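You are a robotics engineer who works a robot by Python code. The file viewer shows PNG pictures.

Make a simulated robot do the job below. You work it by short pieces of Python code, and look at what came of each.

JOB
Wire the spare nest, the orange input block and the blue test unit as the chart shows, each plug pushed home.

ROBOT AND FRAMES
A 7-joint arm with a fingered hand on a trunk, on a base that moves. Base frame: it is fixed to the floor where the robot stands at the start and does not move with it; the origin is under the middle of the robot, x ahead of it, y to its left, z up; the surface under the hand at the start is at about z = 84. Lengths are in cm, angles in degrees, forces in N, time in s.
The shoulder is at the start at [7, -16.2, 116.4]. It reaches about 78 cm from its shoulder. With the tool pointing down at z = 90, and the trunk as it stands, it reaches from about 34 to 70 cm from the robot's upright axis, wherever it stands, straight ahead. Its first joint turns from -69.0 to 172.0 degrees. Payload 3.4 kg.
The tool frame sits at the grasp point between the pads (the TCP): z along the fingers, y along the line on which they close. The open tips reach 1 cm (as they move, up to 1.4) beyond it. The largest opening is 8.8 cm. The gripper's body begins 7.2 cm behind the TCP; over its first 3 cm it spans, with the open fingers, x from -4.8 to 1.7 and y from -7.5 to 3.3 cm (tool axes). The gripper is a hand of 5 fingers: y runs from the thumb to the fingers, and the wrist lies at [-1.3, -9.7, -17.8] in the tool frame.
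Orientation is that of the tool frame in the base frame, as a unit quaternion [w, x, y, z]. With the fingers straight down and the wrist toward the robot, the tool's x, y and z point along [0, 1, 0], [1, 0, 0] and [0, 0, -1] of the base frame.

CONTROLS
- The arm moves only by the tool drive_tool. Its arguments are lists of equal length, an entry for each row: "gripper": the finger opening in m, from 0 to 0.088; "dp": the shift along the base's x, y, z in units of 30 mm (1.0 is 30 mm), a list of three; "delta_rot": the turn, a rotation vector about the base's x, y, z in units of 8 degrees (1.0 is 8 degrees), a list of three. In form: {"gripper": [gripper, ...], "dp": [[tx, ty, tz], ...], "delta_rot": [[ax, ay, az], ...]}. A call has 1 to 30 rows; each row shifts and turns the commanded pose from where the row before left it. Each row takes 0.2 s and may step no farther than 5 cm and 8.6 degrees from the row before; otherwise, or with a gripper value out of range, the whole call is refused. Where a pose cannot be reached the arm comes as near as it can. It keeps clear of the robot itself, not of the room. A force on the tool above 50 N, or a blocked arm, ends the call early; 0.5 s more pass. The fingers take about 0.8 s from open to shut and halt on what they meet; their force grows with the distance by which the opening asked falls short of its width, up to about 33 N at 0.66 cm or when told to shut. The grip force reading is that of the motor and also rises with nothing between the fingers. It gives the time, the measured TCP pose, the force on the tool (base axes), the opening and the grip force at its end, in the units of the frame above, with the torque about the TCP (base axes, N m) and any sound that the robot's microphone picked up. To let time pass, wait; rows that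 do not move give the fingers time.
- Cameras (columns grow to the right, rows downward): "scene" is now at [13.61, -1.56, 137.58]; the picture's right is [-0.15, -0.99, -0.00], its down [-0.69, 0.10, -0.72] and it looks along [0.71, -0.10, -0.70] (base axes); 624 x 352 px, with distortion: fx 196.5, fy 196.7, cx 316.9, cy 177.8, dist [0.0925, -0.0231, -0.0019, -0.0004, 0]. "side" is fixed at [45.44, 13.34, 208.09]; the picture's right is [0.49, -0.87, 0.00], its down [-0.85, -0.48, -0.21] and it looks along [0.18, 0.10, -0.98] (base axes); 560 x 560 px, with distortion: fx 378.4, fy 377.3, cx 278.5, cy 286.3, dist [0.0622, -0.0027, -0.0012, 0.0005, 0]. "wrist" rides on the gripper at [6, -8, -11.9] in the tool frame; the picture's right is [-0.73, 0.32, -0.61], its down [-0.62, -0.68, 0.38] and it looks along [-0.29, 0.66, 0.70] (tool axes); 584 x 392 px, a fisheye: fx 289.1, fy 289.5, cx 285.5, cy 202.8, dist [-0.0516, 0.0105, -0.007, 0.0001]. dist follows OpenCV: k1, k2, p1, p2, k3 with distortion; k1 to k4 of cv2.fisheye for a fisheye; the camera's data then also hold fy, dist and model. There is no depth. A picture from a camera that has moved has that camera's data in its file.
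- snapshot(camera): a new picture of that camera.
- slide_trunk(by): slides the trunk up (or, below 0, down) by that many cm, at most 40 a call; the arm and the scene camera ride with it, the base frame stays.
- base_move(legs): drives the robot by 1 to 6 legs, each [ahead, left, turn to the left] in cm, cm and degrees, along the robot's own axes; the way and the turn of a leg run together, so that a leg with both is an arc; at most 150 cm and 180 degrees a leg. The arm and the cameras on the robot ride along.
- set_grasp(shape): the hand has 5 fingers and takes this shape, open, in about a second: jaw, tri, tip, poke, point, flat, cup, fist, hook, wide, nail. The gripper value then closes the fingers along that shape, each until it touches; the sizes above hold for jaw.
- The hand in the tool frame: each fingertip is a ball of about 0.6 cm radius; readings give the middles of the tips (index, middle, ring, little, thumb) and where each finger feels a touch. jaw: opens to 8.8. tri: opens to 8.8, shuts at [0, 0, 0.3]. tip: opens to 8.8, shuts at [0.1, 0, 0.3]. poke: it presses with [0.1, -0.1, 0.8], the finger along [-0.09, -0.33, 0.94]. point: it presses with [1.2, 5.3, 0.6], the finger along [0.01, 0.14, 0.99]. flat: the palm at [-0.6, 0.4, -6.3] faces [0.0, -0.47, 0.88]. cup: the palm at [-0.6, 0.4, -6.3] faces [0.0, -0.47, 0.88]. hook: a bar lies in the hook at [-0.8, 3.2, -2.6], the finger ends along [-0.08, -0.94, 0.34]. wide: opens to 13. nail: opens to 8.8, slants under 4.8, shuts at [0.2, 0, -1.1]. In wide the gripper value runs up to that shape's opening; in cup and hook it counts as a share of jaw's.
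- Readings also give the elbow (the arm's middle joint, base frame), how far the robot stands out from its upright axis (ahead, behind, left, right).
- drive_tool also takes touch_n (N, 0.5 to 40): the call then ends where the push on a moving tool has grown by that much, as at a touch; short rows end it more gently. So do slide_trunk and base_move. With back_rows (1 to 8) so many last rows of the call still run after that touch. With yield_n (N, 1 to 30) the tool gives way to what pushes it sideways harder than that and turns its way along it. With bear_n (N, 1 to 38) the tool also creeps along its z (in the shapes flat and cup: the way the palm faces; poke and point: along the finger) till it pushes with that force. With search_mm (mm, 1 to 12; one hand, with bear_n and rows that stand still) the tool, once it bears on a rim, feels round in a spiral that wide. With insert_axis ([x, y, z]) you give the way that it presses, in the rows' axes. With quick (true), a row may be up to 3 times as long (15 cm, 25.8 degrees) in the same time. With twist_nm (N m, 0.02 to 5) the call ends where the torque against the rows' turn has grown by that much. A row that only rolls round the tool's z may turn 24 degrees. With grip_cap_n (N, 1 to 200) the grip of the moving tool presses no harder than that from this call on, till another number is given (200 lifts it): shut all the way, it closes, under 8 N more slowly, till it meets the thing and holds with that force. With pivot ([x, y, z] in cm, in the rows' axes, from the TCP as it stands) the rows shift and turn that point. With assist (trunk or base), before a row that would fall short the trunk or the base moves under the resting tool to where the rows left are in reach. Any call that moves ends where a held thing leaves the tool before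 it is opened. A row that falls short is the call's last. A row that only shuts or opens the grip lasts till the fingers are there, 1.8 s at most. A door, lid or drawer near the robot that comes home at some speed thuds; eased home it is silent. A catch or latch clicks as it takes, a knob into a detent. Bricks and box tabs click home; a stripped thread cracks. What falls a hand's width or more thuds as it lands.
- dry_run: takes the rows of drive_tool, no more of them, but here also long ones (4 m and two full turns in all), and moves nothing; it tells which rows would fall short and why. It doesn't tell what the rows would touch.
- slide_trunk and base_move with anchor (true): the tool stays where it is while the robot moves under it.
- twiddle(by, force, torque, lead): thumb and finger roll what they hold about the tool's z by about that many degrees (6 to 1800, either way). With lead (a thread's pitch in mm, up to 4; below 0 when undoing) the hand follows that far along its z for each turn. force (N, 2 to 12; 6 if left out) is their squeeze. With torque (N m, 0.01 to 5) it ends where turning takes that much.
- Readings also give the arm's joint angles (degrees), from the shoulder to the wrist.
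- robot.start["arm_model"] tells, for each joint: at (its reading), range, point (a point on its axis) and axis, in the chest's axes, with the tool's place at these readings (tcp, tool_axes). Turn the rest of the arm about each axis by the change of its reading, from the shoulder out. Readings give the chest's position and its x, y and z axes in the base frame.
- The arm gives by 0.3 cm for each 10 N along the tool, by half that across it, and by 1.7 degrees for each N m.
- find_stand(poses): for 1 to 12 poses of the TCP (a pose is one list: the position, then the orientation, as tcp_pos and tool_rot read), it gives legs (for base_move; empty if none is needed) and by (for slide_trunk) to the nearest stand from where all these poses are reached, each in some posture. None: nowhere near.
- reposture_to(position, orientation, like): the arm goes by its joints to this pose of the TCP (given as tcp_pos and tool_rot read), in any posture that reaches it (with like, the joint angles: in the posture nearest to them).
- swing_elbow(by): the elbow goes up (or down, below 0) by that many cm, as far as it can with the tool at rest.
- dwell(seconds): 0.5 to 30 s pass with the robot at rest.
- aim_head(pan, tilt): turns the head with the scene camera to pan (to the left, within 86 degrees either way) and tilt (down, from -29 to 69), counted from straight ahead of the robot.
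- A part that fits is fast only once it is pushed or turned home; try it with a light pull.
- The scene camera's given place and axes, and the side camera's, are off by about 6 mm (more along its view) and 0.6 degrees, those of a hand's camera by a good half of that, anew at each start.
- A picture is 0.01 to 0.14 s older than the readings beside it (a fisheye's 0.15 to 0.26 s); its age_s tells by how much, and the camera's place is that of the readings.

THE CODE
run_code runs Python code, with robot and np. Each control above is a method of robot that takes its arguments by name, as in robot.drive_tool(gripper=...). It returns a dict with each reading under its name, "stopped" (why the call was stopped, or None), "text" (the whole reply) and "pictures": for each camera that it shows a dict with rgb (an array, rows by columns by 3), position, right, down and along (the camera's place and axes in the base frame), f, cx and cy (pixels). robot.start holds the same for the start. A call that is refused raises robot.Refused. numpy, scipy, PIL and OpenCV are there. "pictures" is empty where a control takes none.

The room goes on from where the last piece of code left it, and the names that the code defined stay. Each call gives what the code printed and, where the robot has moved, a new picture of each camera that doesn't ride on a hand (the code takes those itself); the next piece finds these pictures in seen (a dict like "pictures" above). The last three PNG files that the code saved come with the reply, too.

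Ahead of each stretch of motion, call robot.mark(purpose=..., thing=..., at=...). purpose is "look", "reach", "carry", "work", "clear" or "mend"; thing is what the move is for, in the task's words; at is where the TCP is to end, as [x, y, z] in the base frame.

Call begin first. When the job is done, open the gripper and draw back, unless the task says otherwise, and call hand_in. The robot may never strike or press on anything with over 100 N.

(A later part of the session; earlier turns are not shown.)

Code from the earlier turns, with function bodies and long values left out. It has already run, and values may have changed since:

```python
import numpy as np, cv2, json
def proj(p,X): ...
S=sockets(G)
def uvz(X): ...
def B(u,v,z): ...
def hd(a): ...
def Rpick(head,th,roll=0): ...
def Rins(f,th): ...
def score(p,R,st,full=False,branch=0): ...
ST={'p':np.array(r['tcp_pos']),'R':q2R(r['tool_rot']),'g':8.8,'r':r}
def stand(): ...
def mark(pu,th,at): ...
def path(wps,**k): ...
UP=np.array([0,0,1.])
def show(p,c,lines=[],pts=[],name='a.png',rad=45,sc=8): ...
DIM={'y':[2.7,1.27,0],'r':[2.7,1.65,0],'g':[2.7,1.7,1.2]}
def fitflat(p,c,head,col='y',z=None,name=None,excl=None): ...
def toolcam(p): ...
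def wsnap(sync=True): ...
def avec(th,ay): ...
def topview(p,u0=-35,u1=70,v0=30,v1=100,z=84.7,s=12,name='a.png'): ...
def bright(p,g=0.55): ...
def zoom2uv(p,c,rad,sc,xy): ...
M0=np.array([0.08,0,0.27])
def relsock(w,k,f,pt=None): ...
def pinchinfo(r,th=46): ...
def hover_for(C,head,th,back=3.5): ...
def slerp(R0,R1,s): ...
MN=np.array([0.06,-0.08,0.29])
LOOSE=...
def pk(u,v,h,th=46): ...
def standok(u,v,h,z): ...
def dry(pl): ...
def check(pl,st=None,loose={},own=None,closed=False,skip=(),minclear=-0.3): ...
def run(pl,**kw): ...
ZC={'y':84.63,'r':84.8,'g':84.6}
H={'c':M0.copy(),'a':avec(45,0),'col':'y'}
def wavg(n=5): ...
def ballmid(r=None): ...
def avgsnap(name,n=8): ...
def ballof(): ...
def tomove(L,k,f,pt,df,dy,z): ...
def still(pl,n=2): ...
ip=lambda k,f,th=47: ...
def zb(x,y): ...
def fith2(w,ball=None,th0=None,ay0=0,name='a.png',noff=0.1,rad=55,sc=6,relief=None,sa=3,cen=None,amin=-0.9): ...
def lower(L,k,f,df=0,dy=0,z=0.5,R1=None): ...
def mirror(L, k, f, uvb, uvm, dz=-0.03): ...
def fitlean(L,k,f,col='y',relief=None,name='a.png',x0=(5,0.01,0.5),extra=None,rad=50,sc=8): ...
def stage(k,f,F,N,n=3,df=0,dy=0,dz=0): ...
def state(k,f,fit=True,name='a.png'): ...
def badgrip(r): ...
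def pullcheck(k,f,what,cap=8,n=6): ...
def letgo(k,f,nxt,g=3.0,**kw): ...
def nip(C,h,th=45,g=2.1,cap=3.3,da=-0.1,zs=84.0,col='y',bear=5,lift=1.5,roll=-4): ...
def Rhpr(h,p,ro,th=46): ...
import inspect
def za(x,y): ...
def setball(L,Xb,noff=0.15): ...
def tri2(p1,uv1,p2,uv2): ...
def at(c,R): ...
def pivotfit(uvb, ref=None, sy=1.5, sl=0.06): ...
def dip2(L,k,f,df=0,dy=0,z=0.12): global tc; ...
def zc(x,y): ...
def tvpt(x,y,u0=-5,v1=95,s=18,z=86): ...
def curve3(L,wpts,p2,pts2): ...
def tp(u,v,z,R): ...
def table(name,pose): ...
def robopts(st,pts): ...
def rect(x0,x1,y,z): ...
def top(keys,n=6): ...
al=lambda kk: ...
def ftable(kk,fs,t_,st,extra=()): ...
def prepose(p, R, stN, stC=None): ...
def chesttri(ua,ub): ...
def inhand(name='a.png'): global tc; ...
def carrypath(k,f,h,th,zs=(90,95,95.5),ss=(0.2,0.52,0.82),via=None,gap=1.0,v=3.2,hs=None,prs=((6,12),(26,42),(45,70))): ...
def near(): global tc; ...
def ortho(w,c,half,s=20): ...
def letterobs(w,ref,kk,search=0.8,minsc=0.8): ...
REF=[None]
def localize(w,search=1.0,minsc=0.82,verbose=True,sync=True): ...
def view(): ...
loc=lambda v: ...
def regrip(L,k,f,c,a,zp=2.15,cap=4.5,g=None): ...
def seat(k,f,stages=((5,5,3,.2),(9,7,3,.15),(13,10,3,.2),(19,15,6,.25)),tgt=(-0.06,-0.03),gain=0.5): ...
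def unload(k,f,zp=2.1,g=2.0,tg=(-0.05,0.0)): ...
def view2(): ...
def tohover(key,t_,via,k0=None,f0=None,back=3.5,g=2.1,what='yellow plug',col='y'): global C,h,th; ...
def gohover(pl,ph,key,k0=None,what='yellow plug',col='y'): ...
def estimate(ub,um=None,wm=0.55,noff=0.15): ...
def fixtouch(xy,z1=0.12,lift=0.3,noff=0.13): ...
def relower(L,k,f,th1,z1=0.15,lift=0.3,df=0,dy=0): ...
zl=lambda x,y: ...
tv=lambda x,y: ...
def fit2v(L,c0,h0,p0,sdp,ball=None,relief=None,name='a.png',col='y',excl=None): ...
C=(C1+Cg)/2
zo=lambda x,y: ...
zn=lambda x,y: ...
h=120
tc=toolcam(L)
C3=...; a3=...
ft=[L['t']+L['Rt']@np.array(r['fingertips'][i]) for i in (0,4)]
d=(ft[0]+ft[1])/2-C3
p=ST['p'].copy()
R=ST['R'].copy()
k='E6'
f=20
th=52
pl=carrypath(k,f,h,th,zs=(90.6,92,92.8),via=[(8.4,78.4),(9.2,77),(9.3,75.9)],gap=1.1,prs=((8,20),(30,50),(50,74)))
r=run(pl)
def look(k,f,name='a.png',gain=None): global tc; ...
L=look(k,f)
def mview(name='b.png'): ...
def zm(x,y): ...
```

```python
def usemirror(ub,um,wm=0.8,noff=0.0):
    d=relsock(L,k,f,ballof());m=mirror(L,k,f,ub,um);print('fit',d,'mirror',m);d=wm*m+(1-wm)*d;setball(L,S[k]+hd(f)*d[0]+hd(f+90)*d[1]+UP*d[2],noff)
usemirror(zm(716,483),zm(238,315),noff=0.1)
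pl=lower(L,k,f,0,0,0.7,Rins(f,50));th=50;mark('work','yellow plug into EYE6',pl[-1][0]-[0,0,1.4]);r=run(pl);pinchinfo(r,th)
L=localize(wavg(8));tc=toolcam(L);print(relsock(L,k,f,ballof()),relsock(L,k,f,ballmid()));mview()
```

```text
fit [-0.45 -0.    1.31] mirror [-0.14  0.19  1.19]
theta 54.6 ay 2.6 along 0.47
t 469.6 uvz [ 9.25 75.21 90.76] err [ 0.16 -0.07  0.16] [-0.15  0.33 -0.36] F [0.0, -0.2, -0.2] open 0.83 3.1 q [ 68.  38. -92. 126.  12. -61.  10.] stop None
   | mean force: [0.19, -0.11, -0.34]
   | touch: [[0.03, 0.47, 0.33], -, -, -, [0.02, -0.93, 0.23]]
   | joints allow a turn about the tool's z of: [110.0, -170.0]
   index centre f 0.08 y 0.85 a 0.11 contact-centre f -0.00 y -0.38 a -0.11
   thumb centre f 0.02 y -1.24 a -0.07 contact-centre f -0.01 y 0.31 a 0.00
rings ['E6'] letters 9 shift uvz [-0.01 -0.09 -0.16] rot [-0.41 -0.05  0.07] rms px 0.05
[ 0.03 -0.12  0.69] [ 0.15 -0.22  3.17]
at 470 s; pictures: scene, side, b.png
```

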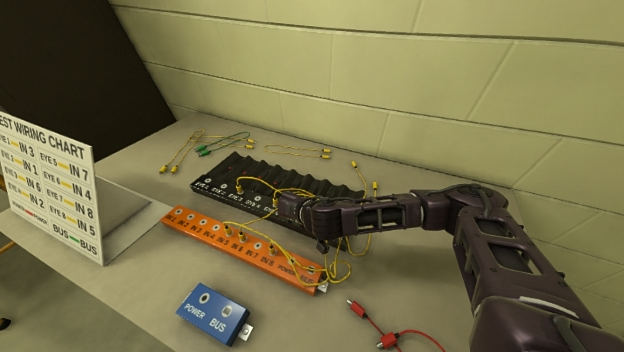

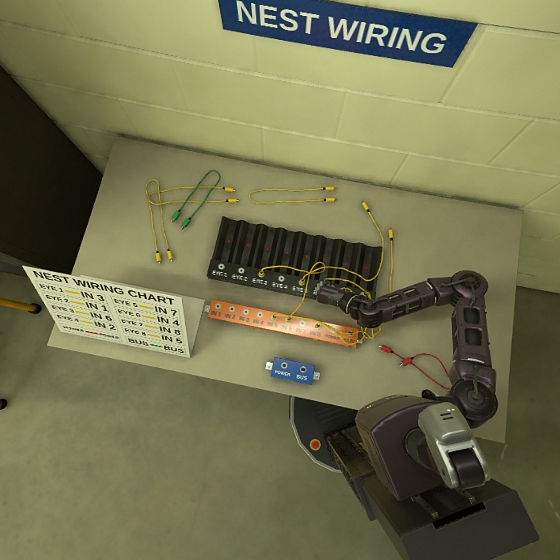

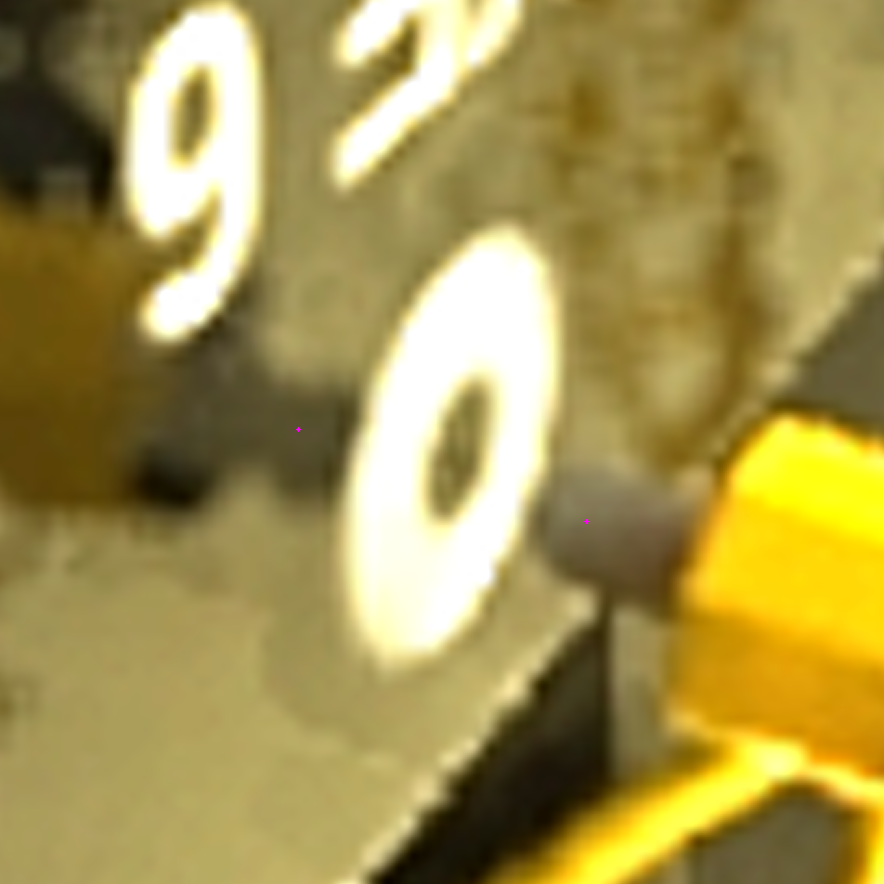

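```python
def nosemirror(un,um):
    m=mirror(L,k,f,un,um);d=S[k]-L['position'];d[2]=0;d/=np.linalg.norm(d);return m+np.array([d@hd(f),d@hd(f+90),0])*DIM[H['col']][1]/2
print('nose centre',nosemirror(zm(690,555),zm(135,388)),'model',relsock(L,k,f,H['c']+H['a']*1.35))
print(mirror(L,k,f,zm(592,522),zm(305,435)))
```

```text
nose centre [ 0.25 -0.02  1.33] model [ 0.09 -0.15  1.36]
[ 0.1  -0.09  0.69]
at 470 s; pictures: none, as the robot has not moved
```

```python
setball(L,S[k]+hd(f)*0.15-hd(f+90)*0.04+UP*0.66,0.15)
R=ST['R'];p1=tomove(L,k,f,ballof(),-0.03,0,0.17);p0=ST['p'].copy();d=p1-p0
r=run(still([(p0+d*[1,1,0.4],R,0),(p1,R,0)]),grip_cap_n=4.2);pinchinfo(r,th);L=near()
```

```text
theta 53.0 ay 4.5 along 0.50
t 470.5 uvz [ 9.18 74.96 90.27] err [-0.04  0.05  0.17] [0.47 0.13 0.02] F [0.9, 0.3, 0.7] open 0.83 3.2 q [ 67.  38. -92. 126.  11. -61.  10.] stop None
   | mean force: [0.05, 0.2, 0.2]
   | touch: [[0.07, 0.44, 0.3], -, -, -, [0.01, -0.78, 0.14]]
   | joints allow a turn about the tool's z of: [110.0, -160.0]
   index centre f 0.08 y 0.85 a 0.11 contact-centre f -0.05 y -0.41 a -0.09
   thumb centre f 0.02 y -1.24 a -0.07 contact-centre f -0.08 y 0.46 a -0.06
rings ['E6'] letters 9 shift uvz [-0.03 -0.01 -0.18] rot [-0.32 -0.05  0.04] rms px 0.09
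F [0.16 0.13 0.2 ] model ball [-0.03  0.06  0.22] pinch [-0.03 -0.12  2.74]
at 471 s; pictures: scene, side, a.png
```

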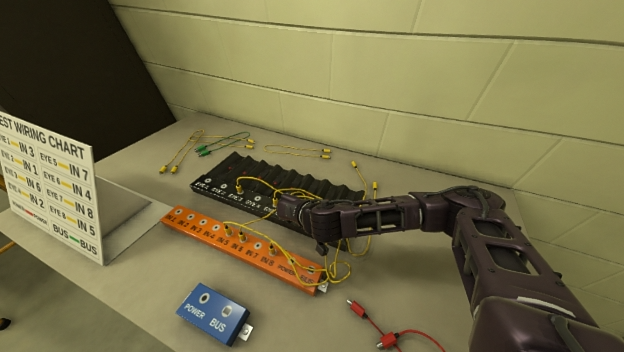

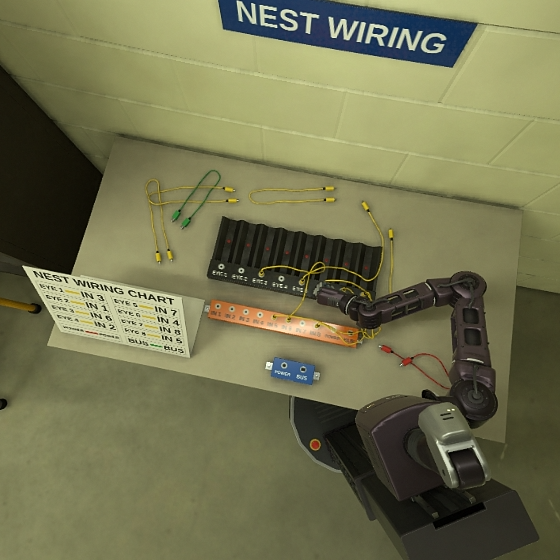

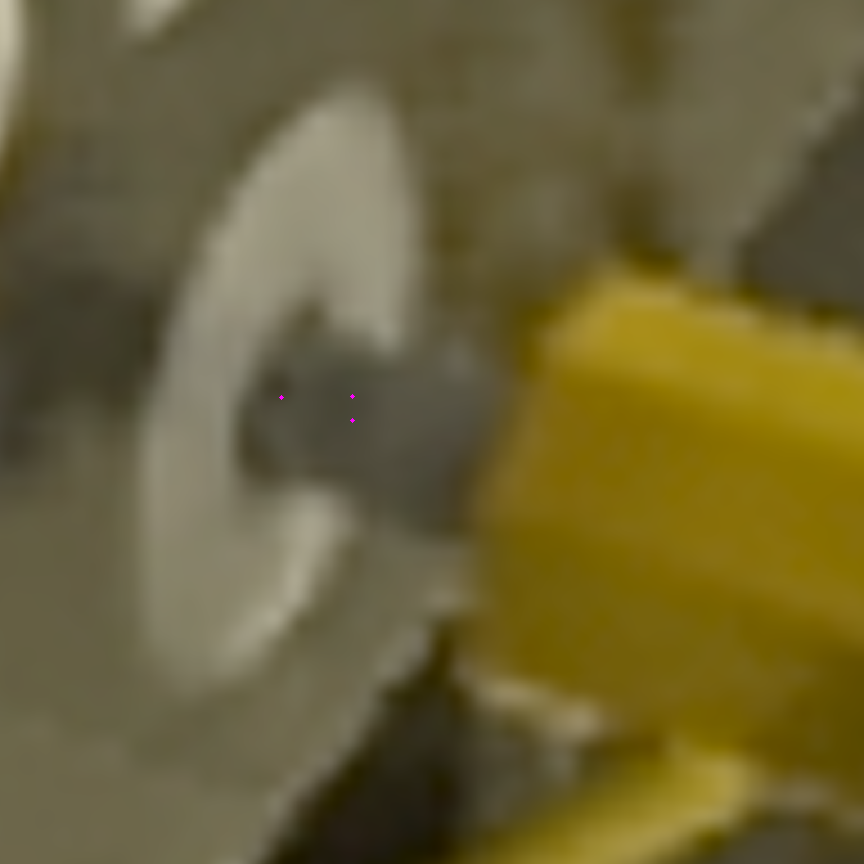

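```python
r=stage(k,f,4,4.5,n=3,dz=.3,dy=0.03);L=view2()
if relsock(L,k,f,ballmid())[2]<2.55 and not badgrip(r): ok,L=seat(k,f,stages=((8,7,3,.2),(13,10,3,.25),(19,14,6,.25)),tgt=(-0.03,-0.12),gain=0.6)
```

```text
t 471.7 uvz [ 9.12 74.77 89.96] err [-0.17 -0.02  0.11] [ 0.38  0.06 -0.05] F [-0.3, -0.4, 3.4] open 0.71 4.7 q [ 67.  37. -92. 126.  10. -61.  10.] stop None
   | mean force: [-0.04, 0.25, 3.41]
   | touch: [[0.08, 0.48, 0.3], -, -, -, [-0.09, -0.83, 0.14]]
   | joints allow a turn about the tool's z of: [120.0, -160.0]
   index centre f 0.08 y 0.85 a 0.11 contact-centre f -0.06 y -0.37 a -0.09
   thumb centre f 0.17 y -1.23 a -0.04 contact-centre f -0.16 y 0.40 a -0.18
rings [] letters 9 shift uvz [-0.01  0.   -0.17] rot [-0.29 -0.05  0.07] rms px 0.09
F [0.12 0.22 3.41] pinch [-0.07 -0.04  2.37]
t 472.4 uvz [ 9.2  74.94 89.85] err [0.08 0.02 0.24] [ 0.51 -0.    0.04] F [0.5, 0.5, 5.9] open 0.49 7.6 q [ 66.  38. -92. 125.   9. -60.  11.] stop None
   | mean force: [-0.01, 0.54, 5.88]
   | touch: [[0.07, 0.65, 0.34], -, -, -, [-0.07, -0.81, 0.22]]
   | joints allow a turn about the tool's z of: [120.0, -160.0]
   index centre f 0.08 y 0.85 a 0.11 contact-centre f -0.02 y -0.20 a -0.07
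   thumb centre f 0.14 y -1.18 a -0.18 contact-centre f -0.08 y 0.37 a 0.04
rings [] letters 9 shift uvz [-0.03 -0.08 -0.23] rot [-0.46 -0.05  0.02] rms px 0.06
F [0.32 0.44 5.88] pinch [-0.08 -0.02  2.27]
t 473.4 uvz [ 9.26 75.05 89.56] err [ 0.18 -0.    0.18] [ 0.62 -0.01 -0.19] F [-0.9, 1.8, 10.6] open 0.64 10.6 q [ 66.  38. -92. 125.   8. -60.  11.] stop None
   | mean force: [-0.17, 1.33, 9.63]
   | touch: [[0.27, 0.6, 0.29], -, -, -, [-0.1, -0.72, 0.17]]
   | joints allow a turn about the tool's z of: [120.0, -170.0]
   index centre f 0.08 y 0.85 a 0.11 contact-centre f -0.19 y -0.25 a 0.05
   thumb centre f 0.22 y -1.08 a -0.20 contact-centre f -0.18 y 0.36 a -0.01
rings [] letters 9 shift uvz [-0.09 -0.17 -0.14] rot [-0.3  -0.04  0.13] rms px 0.07
F [0.67 1.16 9.63] pinch [-0.02  0.02  2.03]
t 475.1 uvz [ 9.26 74.87 88.7 ] err [-0.   -0.02 -0.43] [ 0.67 -0.1  -0.15] F [1.5, 2.1, 15.5] open 0.64 14.4 q [ 64.  38. -92. 124.   7. -59.  11.] stop None
   | mean force: [0.68, 1.11, 12.84]
   | touch: [[0.09, 0.56, 0.27], -, -, -, [-0.1, -0.69, 0.24]]
   | joints allow a turn about the tool's z of: [120.0, -170.0]
   | heard: snap
   index centre f 0.08 y 0.85 a 0.11 contact-centre f -0.09 y -0.29 a -0.10
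   thumb centre f 0.22 y -1.08 a -0.20 contact-centre f -0.12 y 0.39 a 0.04
rings ['E4'] letters 9 shift uvz [ 0.    0.04 -0.09] rot [-0.27 -0.09  0.06] rms px 0.20
F [ 1.21  0.47 12.84] pinch [ 0.06 -0.12  1.25]
SNAP
at 475 s; pictures: scene, side, a.png
```

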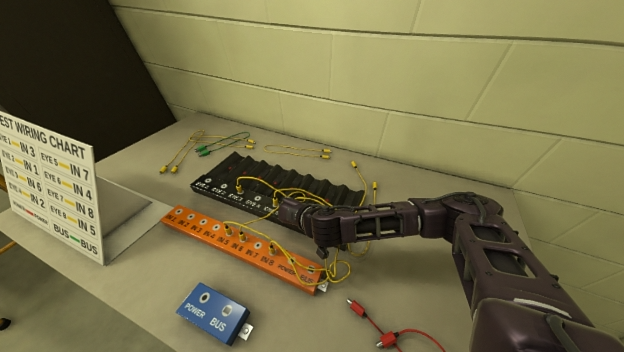

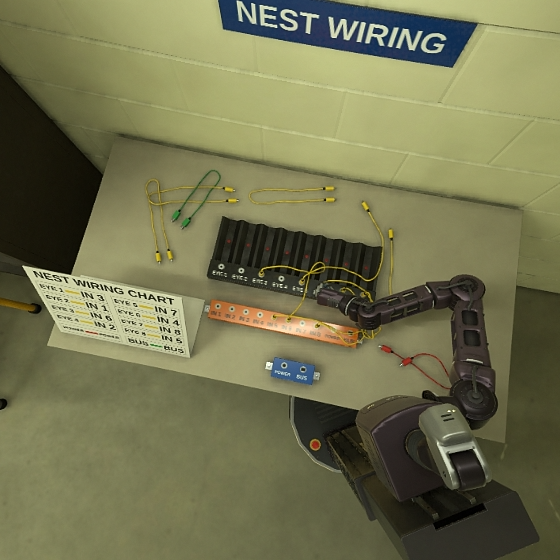

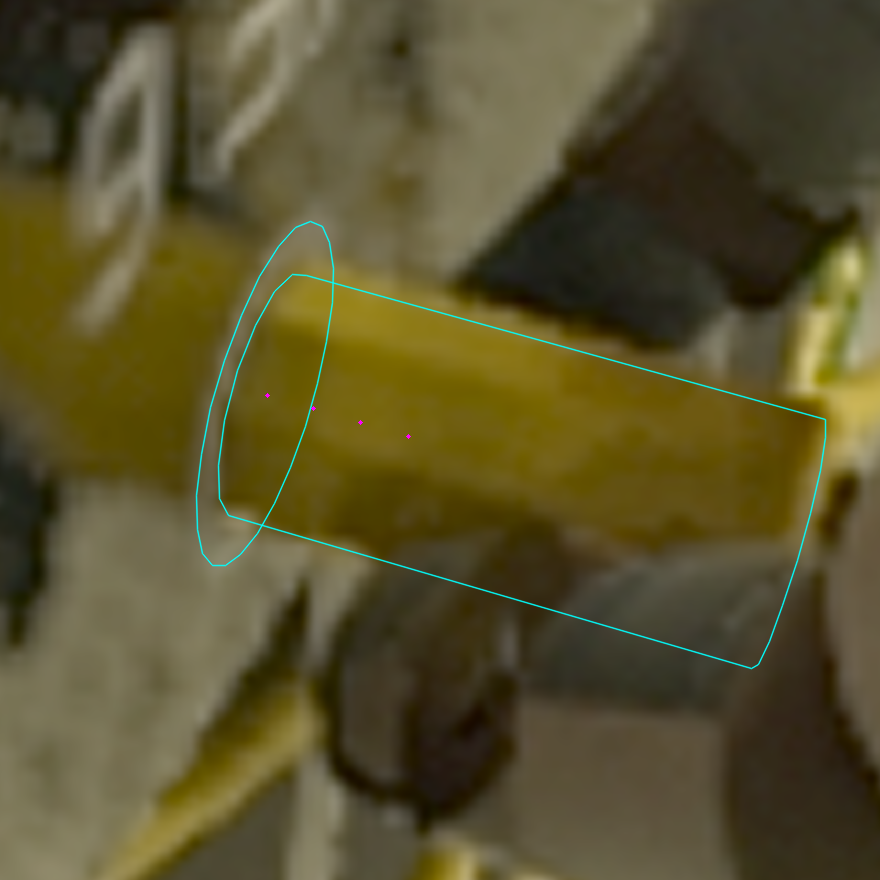

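```python
L=pullcheck(k,f,'EYE6',cap=8,n=5)
sd=avgsnap('side',8);topview(sd,-15,50,50,116,85,14,'b.png');
for key,c0,h0 in (('F1',(18.9,106.9),38),('D1',(29.2,98.8),10)):
    C_,h_,e=fitflat(sd,B(*c0,ZC['y']),h0);print(key,uvz(C_),h_,e);LOOSE[key]=(*uvz(C_)[:2],h_)
cands=[(u,v,h,z) for u in range(10,48,4) for v in range(16,38,3) for h in (0,15,30,45,60) for z in (110,116,122) if standok(u,v,h,z)];print(len(cands))
SC={}
for nm in ('F1','D1'):
    for t_ in (44,88): SC[nm,t_]=np.array([score(*pk(*LOOSE[nm],t_),st) for st in cands]);print(nm,t_,round(score(*pk(*LOOSE[nm],t_),stand()),1))
for kk in ('I7','I4'):
    for ff in (0,10): SC[kk,ff]=np.array([score(*ip(kk,ff),st) for st in cands])
top([('F1',44),('F1',88),('I7',5*0)]);top([('F1',44),('F1',88),('D1',44),('D1',88),('I7',10),('I4',10)]);top([('D1',44),('D1',88),('I7',10),('I4',10)])
```

```text
t 476.3 uvz [ 9.3  75.19 89.53] err [0.22 0.03 0.25] [-0.51  0.43 -0.25] F [2.2, 3.6, -4.8] open 0.65 8.2 q [ 66.  38. -92. 125.  10. -60.  10.] stop None
   | mean force: [2.2, 2.83, -4.12]
   | touch: [[0.37, 0.61, 0.15], -, -, -, [0.5, -0.57, 0.04]]
   | joints allow a turn about the tool's z of: [120.0, -170.0]
   index centre f 0.09 y 0.85 a 0.19 contact-centre f -0.37 y -0.24 a -0.05
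   thumb centre f -0.26 y -1.00 a 0.22 contact-centre f -0.18 y 0.43 a -0.05
pull F [2.2, 3.6, -4.8] pinch [ 0.02 -0.21  1.8 ]
F1 [ 18.92 106.9   84.63] 39.68904562944845 0.4248386982994645
D1 [28.97 98.58 84.63] 14.728102802726482 0.33104122493202726
819
F1 44 14.3
F1 88 -41.8
D1 44 -2.7
D1 88 -1.9
[('F1', 44), ('F1', 88), ('I7', 0)] [(-31, (10, 34, 30, 122)), (-32, (26, 34, 30, 110)), (-34, (22, 34, 30, 116)), (-36, (14, 34, 30, 122)), (-37, (18, 34, 30, 122)), (-38, (26, 34, 30, 116))]
[('F1', 44), ('F1', 88), ('D1', 44), ('D1', 88), ('I7', 10), ('I4', 10)] [(-28, (14, 34, 30, 122)), (-29, (26, 34, 30, 110)), (-31, (22, 34, 30, 116)), (-31, (18, 34, 30, 122)), (-37, (10, 37, 15, 122)), (-38, (26, 34, 30, 116))]
[('D1', 44), ('D1', 88), ('I7', 10), ('I4', 10)] [(2, (26, 25, 60, 122)), (2, (18, 25, 60, 122)), (2, (10, 25, 60, 122)), (1, (22, 25, 60, 122)), (1, (14, 25, 60, 122)), (0, (14, 25, 45, 122))]
at 476 s; pictures: scene, side, b.png
```

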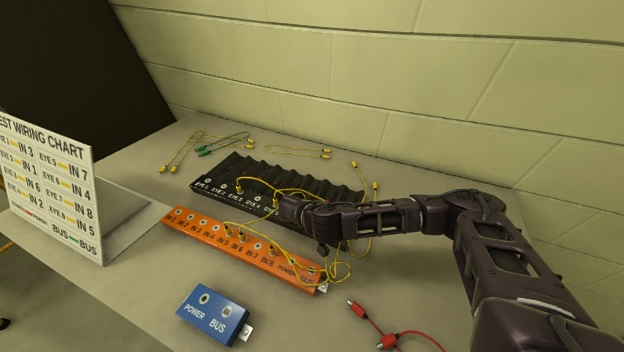

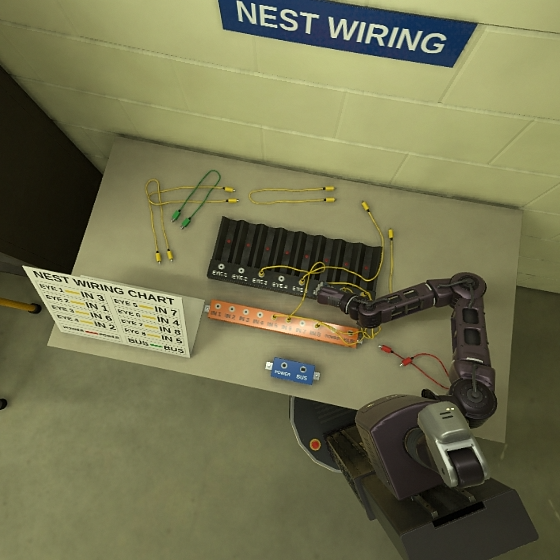

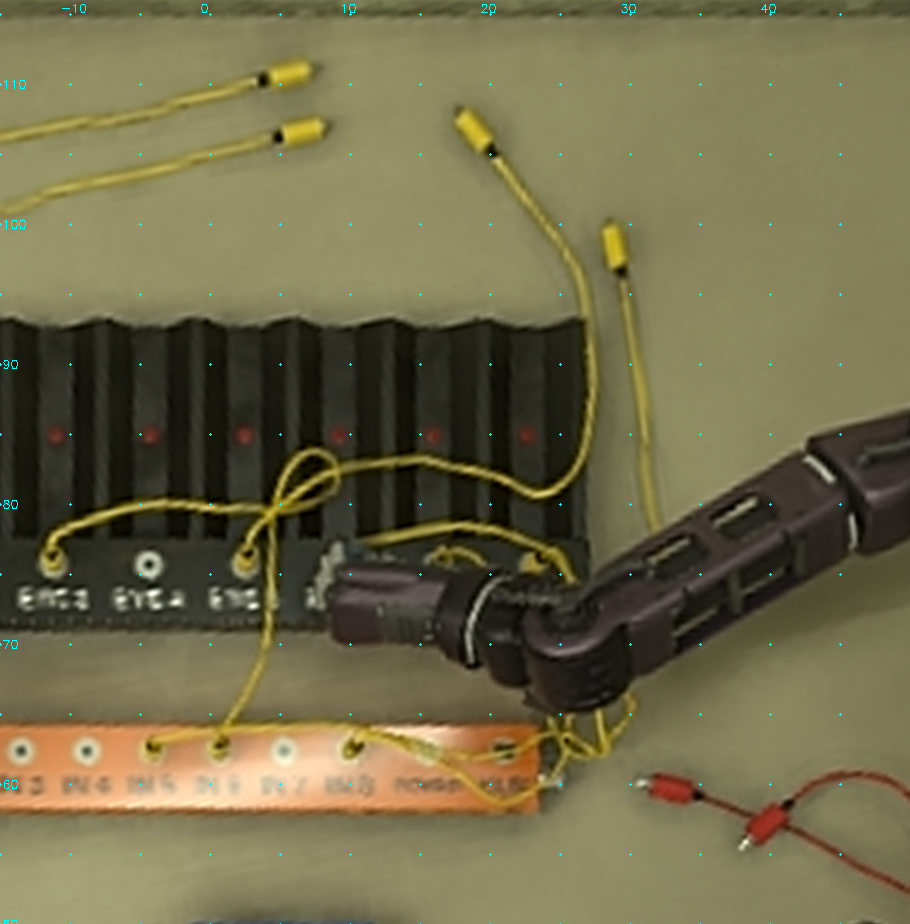

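```python
st=stand()
for nm in ('F1','D1'):
    for t_ in (38,46,60,75,88,-46,-60,-75,-88):
        for br in (0,1):
            s_,q,psi=score(*pk(*LOOSE[nm],t_),st,True,br)
            if q is not None and s_>-8: print(nm,t_,br,round(s_),np.round(q),round(psi))
for kk in ('I7','I4'):
    for ff in (0,20,40):
        for stx in (st,(38,26,45,116),(30,22,45,116)):
            s_,q,psi=score(*ip(kk,ff,-47),stx,True,0);print(kk,ff,-47,round(s_),np.round(q),end=' | ')
        print()
```

```text
F1 38 0 14 [ 58.  30. -73.  63.   3. -65. 154.] 75
F1 38 1 11 [  84.   25. -129.   63. -150.   57.    4.] 125
F1 46 0 14 [ 72.  29. -96.  59.  23. -64. 156.] 95
F1 46 1 19 [  84.   25. -123.   59. -142.   57.  -11.] 120
F1 60 0 16 [  81.   22. -112.   47.   50.  -62.  141.] 110
F1 60 1 16 [  81.   22. -112.   47. -130.   62.  -39.] 110
D1 38 0 -4 [  96.   24. -147.   89.   49.  -81. -147.] 140
D1 38 1 -4 [  96.   24. -147.   89. -131.   81.   33.] 140
D1 46 0 -2 [  96.   27. -143.   88.   54.  -79. -158.] 135
D1 46 1 -2 [  96.   27. -143.   88. -126.   79.   22.] 135
D1 60 1 1 [  99.   27. -142.   81. -112.   75.    3.] 135
D1 75 0 2 [  98.   24. -141.   69.   85.  -75.  159.] 135
D1 75 1 2 [  98.   24. -141.   69.  -95.   75.  -21.] 135
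D1 88 0 -2 [  95.   19. -144.   51.  101.  -79.  137.] 140
D1 88 1 -2 [  95.   19. -144.   51.  -79.   79.  -43.] 140
D1 -46 0 24 [ 49.  63. -65.  88.  89. -23. -77.] 80
D1 -46 1 24 [ 49.  63. -65.  88. -91.  23. 103.] 80
D1 -60 0 24 [ 49.  57. -55.  78.  95. -44. -79.] 70
D1 -60 1 24 [ 49.  57. -55.  78. -85.  44. 101.] 70
D1 -75 0 24 [ 68.  53. -77.  62. 114. -54. -83.] 80
D1 -75 1 24 [ 68.  53. -77.  62. -66.  54.  97.] 80
D1 -88 0 10 [ 75.  43. -86.  39. 126. -70. -88.] 85
D1 -88 1 10 [ 75.  43. -86.  39. -54.  70.  92.] 85
I7 0 -47 -31 [  95.  -37. -133.   64.  107. -108. -130.] | I7 0 -47 -27 [  94.  -19. -139.   63.  105. -104. -136.] | I7 0 -47 -19 [ 101.   -6. -141.   89.  102.  -96. -125.] | 
I7 20 -47 -25 [ 100.  -33. -130.   84.   94. -102. -131.] | I7 20 -47 -20 [  99.  -15. -138.   84.   91.  -97. -135.] | I7 20 -47 -16 [ 104.   -4. -141.  104.   86.  -93. -125.] | 
I7 40 -47 -22 [ 103.  -29. -130.  101.   79.  -99. -132.] | I7 40 -47 -16 [ 102.  -11. -138.  101.   74.  -93. -135.] | I7 40 -47 -16 [ 105.    0. -144.  118.   66.  -93. -126.] | 
Traceback (most recent call last):
  File "code282", line 10, in <module>
    s_,q,psi=score(*ip(kk,ff,-47),stx,True,0);print(kk,ff,-47,round(s_),np.round(q),end=' | ')
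                                                                        ~~~~~~~~^^^
TypeError: loop of ufunc does not support argument 0 of type NoneType which has no callable rint method
at 476 s; pictures: none, as the robot has not moved
```

```python
cands=[(u,v,h,z) for u in range(-6,44,4) for v in range(14,38,3) for h in (0,15,30,45,60,75) for z in (110,116,122) if standok(u,v,h,z)];print(len(cands))
SC={}
for t_ in (44,60,88): SC['D1',t_]=np.array([score(*pk(*LOOSE['D1'],t_),st) for st in cands])
for kk in ('I7','I4'):
    for ff in (0,10): SC[kk,ff]=np.array([score(*ip(kk,ff),st) for st in cands])
top([('D1',44)]);top([('D1',44),('D1',88)]);top([('D1',44),('I7',10),('I4',10)]);top([('D1',44),('I7',0),('I4',0)]);top([('I7',0),('I7',10)]);top([('D1',60),('I7',10),('I4',10)])
```

```text
1425
[('D1', 44)] [(25, (6, 23, 75, 122)), (25, (14, 20, 75, 122)), (25, (-6, 26, 45, 122)), (25, (14, 23, 75, 122)), (25, (18, 20, 75, 122)), (25, (6, 23, 60, 122))]
[('D1', 44), ('D1', 88)] [(20, (2, 29, 45, 122)), (18, (-6, 32, 30, 122)), (18, (-2, 32, 30, 122)), (17, (-6, 29, 45, 116)), (17, (-6, 35, 15, 122)), (17, (6, 29, 45, 122))]
[('D1', 44), ('I7', 10), ('I4', 10)] [(16, (30, 20, 45, 122)), (16, (30, 17, 75, 122)), (16, (26, 17, 60, 122)), (15, (38, 14, 75, 110)), (14, (34, 20, 60, 122)), (14, (30, 17, 45, 116))]
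[('D1', 44), ('I7', 0), ('I4', 0)] [(11, (26, 17, 30, 110)), (11, (26, 14, 45, 110)), (11, (18, 17, 30, 116)), (10, (26, 14, 60, 116)), (10, (30, 14, 75, 116)), (10, (30, 17, 60, 122))]
[('I7', 0), ('I7', 10)] [(24, (-6, 14, 15, 122)), (24, (-6, 17, 0, 122)), (24, (-6, 14, 0, 122)), (24, (2, 14, 0, 122)), (24, (-2, 17, 0, 122)), (24, (-2, 14, 0, 122))]
[('D1', 60), ('I7', 10), ('I4', 10)] [(14, (34, 20, 75, 122)), (14, (30, 20, 60, 122)), (12, (22, 20, 45, 122)), (12, (26, 20, 60, 122)), (12, (30, 20, 75, 122)), (11, (38, 20, 75, 122))]
at 476 s; pictures: none, as the robot has not moved
```

```python
for stx in ((26,19,45,120),(28,19,45,120),(24,19,35,120),(22,18,30,120),(20,18,30,118),(26,18,45,116),(30,20,45,116)):
    print(stx,[round(float(score(*q,stx))) for q in (pk(*LOOSE['D1'],44),pk(*LOOSE['D1'],60),ip('I7',0),ip('I7',10),ip('I4',0),ip('I4',10))])
def tohover(key,t_,via,k0=None,f0=None,back=3.5,g=2.1,col='y',mc=-0.3):
    global th,h,C
    th=t_;h=LOOSE[key][2];C=B(*LOOSE[key][:2],ZC[col]);ph,Rh=hover_for(C,h,th,back);R0=ST['R']
    wps=[(B(*q[:3]),slerp(R0,Rh,q[3]) if np.isscalar(q[3]) else q[3],g) for q in via]+[(ph,Rh,g)]
    pl=still(letgo(k0,f0,wps,g=g) if k0 else path(wps,blend=2))
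    print([round(float(score(p,R,stand()))) for p,R,_ in pl]);check(pl,loose=LOOSE,skip=(k0,),own=key,minclear=mc);return pl,ph
pl,ph=tohover('F1',46,[(12,78,99,Rhpr(120,45,60)),(17,92,96,Rhpr(90,10,10))],'E6',f)
```

```text
(26, 19, 45, 120) [16, 9, 6, 16, 9, 17]
(28, 19, 45, 120) [16, 5, 5, 16, 11, 18]
(24, 19, 35, 120) [15, -37, 8, 14, 11, 20]
(22, 18, 30, 120) [0, -39, 11, 16, 14, 22]
(20, 18, 30, 118) [11, -38, 9, 15, 12, 21]
(26, 18, 45, 116) [12, 11, 1, 12, 10, 18]
(30, 20, 45, 116) [7, 15, -1, 8, 11, 18]
[17, 17, 15, 11, 12, 14, 14, 14, 14, 14, 15, 15, 17, 18, 19, 21, 23, 23, 23, 23, 23, 23, 23, 22, 19, 15, 12, 11, 9, 8, 8, 8, 8]
n 33 min score 8.4 clear (1.2, 'itip/2') at row 0
at 476 s; pictures: scene, side
```

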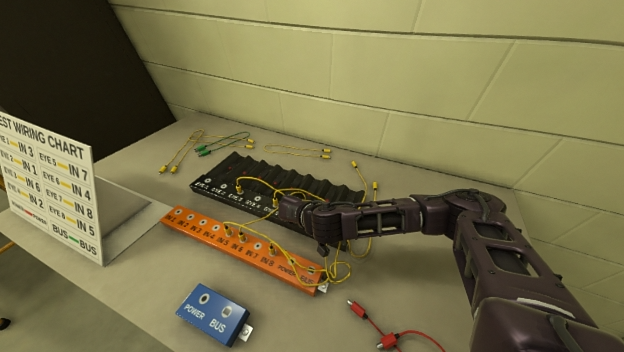

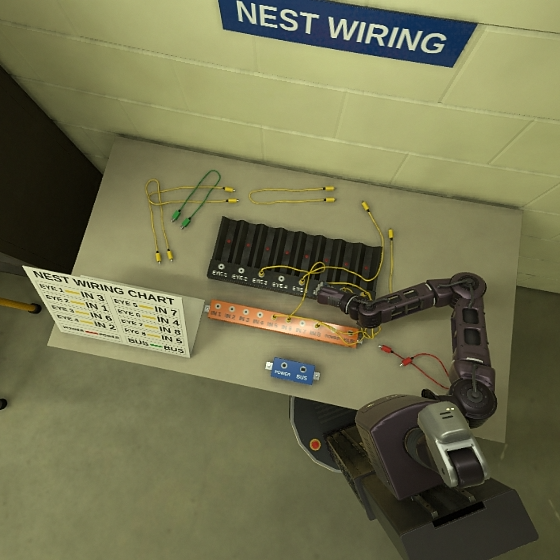

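```python
L,C,h=gohover(pl,ph,'F1','E6','loose yellow plug of the EYE5 lead')
def nip(C,h,th=46,g=2.1,cap=3.3,da=0.1,zs=84.0,col='y',bear=5,lift=1.5,th1=None):
    # down beside the plug, correct what the arm is off, nails on the table, shut, (tilt back), lift
    R=Rpick(h,th);p=np.r_[C[:2],zs+0.95]-hd(h)*da-R@MN
    pl=path([(p+[0,0,0.7]-hd(h)*0.5,R,g),(p,R,g)],v=1.3,w=6,blend=0.4);assert dry(pl);run(pl+[pl[-1]])
    L=localize(wavg(2),verbose=False,sync=False);C,h_,e=fitflat(L,C,h,col);ft=L['t']+L['Rt']@MN;d=C-hd(h)*da-ft;print('off: along %.2f side %.2f height %.2f head %.1f fit %.2f'%(d@hd(h),d@hd(h+90),ft[2]-zs,h_-h,e))
    Fz=ST['r']['wrist_force'][2];p=p+d*[1,1,0]*0.8*(e<0.8)-UP*(0 if Fz>2 else np.clip(ft[2]-zs-0.75,0,0.5))
    r=run([(p,R,g)]*3+[(p,R,0)]*5,bear_n=bear,insert_axis=[0,0,-1],grip_cap_n=cap);pinchinfo(r,th)
    L=wsnap();H.update(c=L['Rt'].T@(C-L['t']),a=L['Rt'].T@hd(h_),col=col);print('expected c',H['c'])
    p=ST['p'].copy();R=ST['R'].copy();pl=[]
    if th1 is not None:
        m=ballmid();c0=p+R@m;n=int(np.ceil(abs(th1-th)/7));R1=Rpick(h,th1)
        for s in np.arange(1,n+1)/n:
            R=slerp(ST['R'],R1,s);t_=np.radians(abs(th+(th1-th)*s));hh=lambda t:0.45*np.cos(t)+0.66*np.sin(t)
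            pl.append((c0+UP*(0.17+hh(t_)-hh(np.radians(abs(th))))-R@m,R,0))
        p=pl[-1][0];H['a']=avec(th1+5*np.sign(th1),0);H['c']=m+H['a']*da
    if lift: pl+=[(p+[0,0,lift*s]+hd(h)*0.1*s,R,0) for s in (0.2,0.55,1,1,1)]
    if pl: r=run(pl);pinchinfo(r,th1 or th)
    return r,L
```

```text
t 477.9 uvz [10.28 73.35 92.92] err [-0.25  0.07  0.56] [ 0.6  -0.01 -0.15] F [1.1, -0.2, -0.3] open 1.95 0.1 q [ 65.  40. -87. 132.  11. -64.  15.] stop None
   | joints allow a turn about the tool's z of: [110.0, -180.0]
t 483.7 uvz [ 20.35 104.37  87.76] err [-0.11 -0.14  0.47] [-0.21  0.31 -0.34] F [-0.4, 0.3, 0.2] open 1.95 0.1 q [ 45.  24. -38.  74.  -8. -78. 125.] stop None
   | mean force: [0.24, 0.13, -0.19]
   | joints allow a turn about the tool's z of: [10.0, -190.0]
no rings
[ 19.04 106.58  84.63] 39.490482652943726 0.4111755144225484
at 484 s; pictures: scene, side, a.png
```

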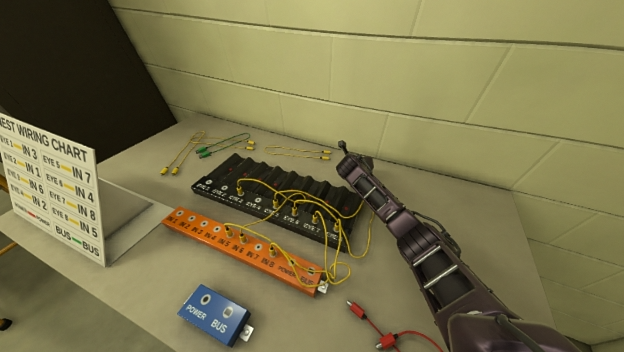

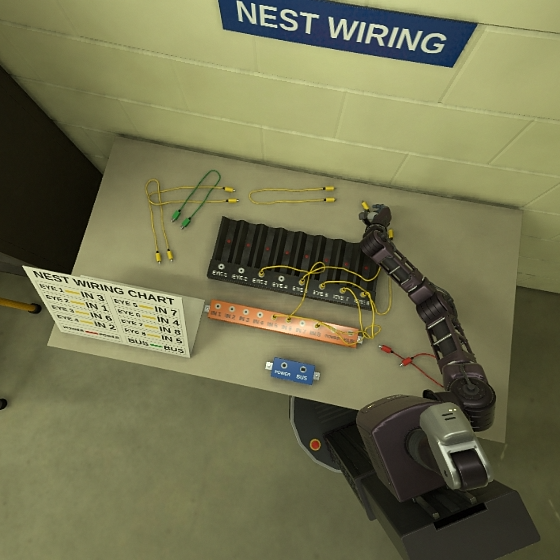

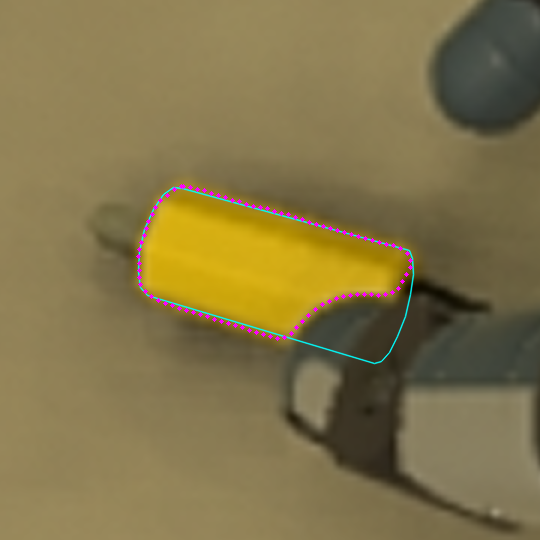

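```python
print(uvz(ST['r']['elbow']))
src=inspect.getsource(nip).replace("C,h_,e=fitflat(L,C,h,col);","C2_,h_,e=fitflat(L,C,h,col,excl=lambda ct:thumbmask(toolcam(L),ct));print('refit',uvz(C2_-C));C=(C+C2_)/2 if np.linalg.norm(C2_-C)<0.35 else C;h_=h;")
exec(src)
mark('reach','loose yellow plug of the EYE5 lead',C)
r,L=nip(C,h,th=46,da=0.2);L=inhand();print(uvz(r['elbow']))
```

```text
[42.43 72.54 97.21]
t 484.8 uvz [ 19.35 105.88  85.42] err [-0.4  -0.09  0.3 ] [-0.39  0.14 -0.51] F [-1.0, -0.4, 0.1] open 1.95 0.0 q [ 47.  20. -39.  63. -10. -71. 127.] stop None
   | joints allow a turn about the tool's z of: [60.0, -160.0]
no rings
refit [ 0.05 -0.05  0.  ]
off: along 0.19 side -0.22 height 1.26 head 0.0 fit 0.24
t 486.7 uvz [ 19.43 106.29  84.96] err [-0.22 -0.07  0.34] [-0.28 -0.05 -0.55] F [0.7, 0.0, 2.7] open 0.98 3.3 q [ 47.  19. -39.  61. -11. -69. 127.] stop None
   | mean force: [0.69, -0.83, 5.11]
   | touch: [[-0.11, 0.87, 0.61], -, -, -, [-0.06, -0.91, 0.44]]
   | joints allow a turn about the tool's z of: [60.0, -150.0]
   index centre f 0.09 y 1.01 a 0.09 contact-centre f 0.28 y -0.14 a 0.01
   thumb centre f -0.04 y -1.22 a 0.01 contact-centre f 0.25 y 0.31 a 0.01
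expected c [ 0.12 -0.14  0.52]
t 487.8 uvz [ 19.45 106.24  86.23] err [-0.11 -0.1  -0.19] [-0.01  0.34  0.12] F [0.3, 0.5, 0.7] open 0.99 3.3 q [ 48.  20. -38.  63. -10. -72. 125.] stop None
   | mean force: [-0.2, -0.21, 0.25]
   | touch: [[0.13, 0.6, 0.4], -, -, -, [0.13, -0.85, 0.21]]
   | joints allow a turn about the tool's z of: [60.0, -160.0]
   index centre f 0.09 y 1.01 a 0.09 contact-centre f -0.03 y -0.41 a 0.04
   thumb centre f -0.04 y -1.22 a 0.01 contact-centre f -0.04 y 0.37 a -0.01
no rings
[40.23 72.64 97.58]
at 488 s; pictures: scene, side, a.png
```

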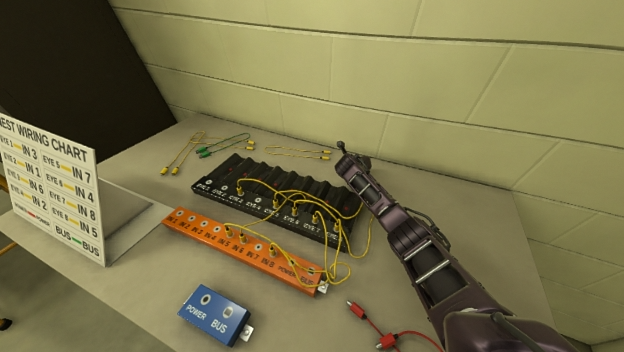

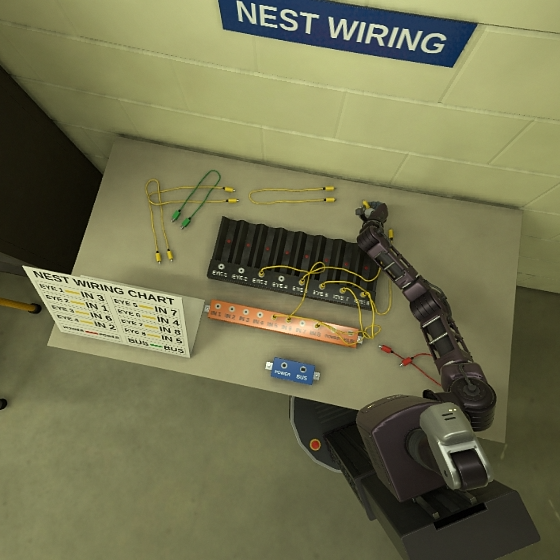

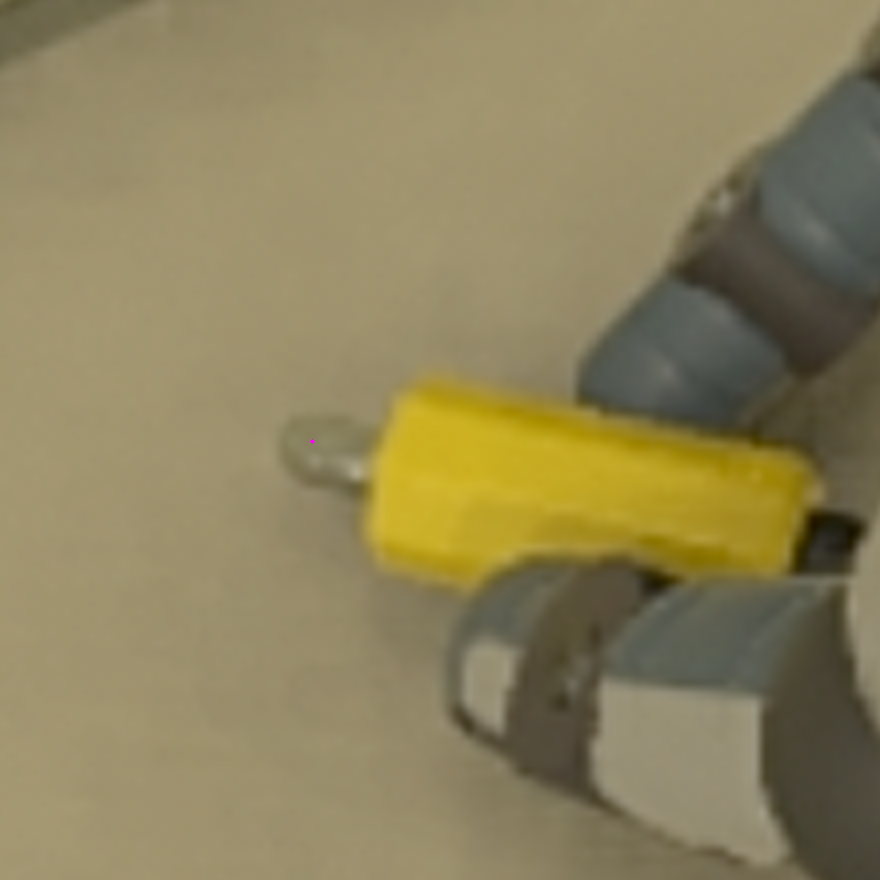

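```python
x=fith2(L,zb(314,450),46,0,sa=1.5,name=None,noff=0.1);Href=(H['c'].copy(),H['a'].copy());LOOSE.pop('F1')
sd=avgsnap('side',8);sc_=avgsnap('scene',8)
def ymask(p):
    im=p['rgb'].astype(float);r_,g_,b_=im[...,0],im[...,1],im[...,2];return np.clip((np.minimum(r_,g_)-b_)/(g_+20)-0.25,0,1)*np.clip(1.5-np.abs(r_-g_*1.1)/(g_+10)*4,0,1)
show(bright(sc_,0.8),B(8,66,90),name='a.png',rad=60,sc=8);show(bright(sd,0.8),B(8,66,90),name='b.png',rad=60,sc=8)
print(uvz(sd['position']),uvz(sc_['position']))
ftable('I7',(0,10,60,70,80,90,100),48,stand())
```

```text
in hand c [ 0.06 -0.15  0.48] theta 47.7 ay -2.1 W 1.35 cost 3.6 along 0.08
[  0.64  47.45 207.83] [ 29.55  45.52 137.27]
I7 0 score -13 (1.5, 'idip/10') (1.0, 10) [13.94 48.27 92.11]
I7 10 score -12 (1.3, 'tip/12') (0.7, 12) [16.21 50.   92.11]
I7 60 score 13 (0.8, 'tmcp/12') (-0.6, 12) [21.57 62.77 92.11]
I7 70 score 21 (1.2, 'tmcp/12') (0.1, 12) [21.21 65.6  92.11]
I7 80 score 23 (1.8, 'tmcp/12') (0.8, 12) [20.36 68.33 92.11]
I7 90 score 23 (1.9, 'itip/0') (0.9, 12) [19.06 70.87 92.11]
I7 100 score 23 (1.5, 'cam/9') (0.1, 9) [17.33 73.14 92.11]
at 488 s; pictures: a.png, b.png
```

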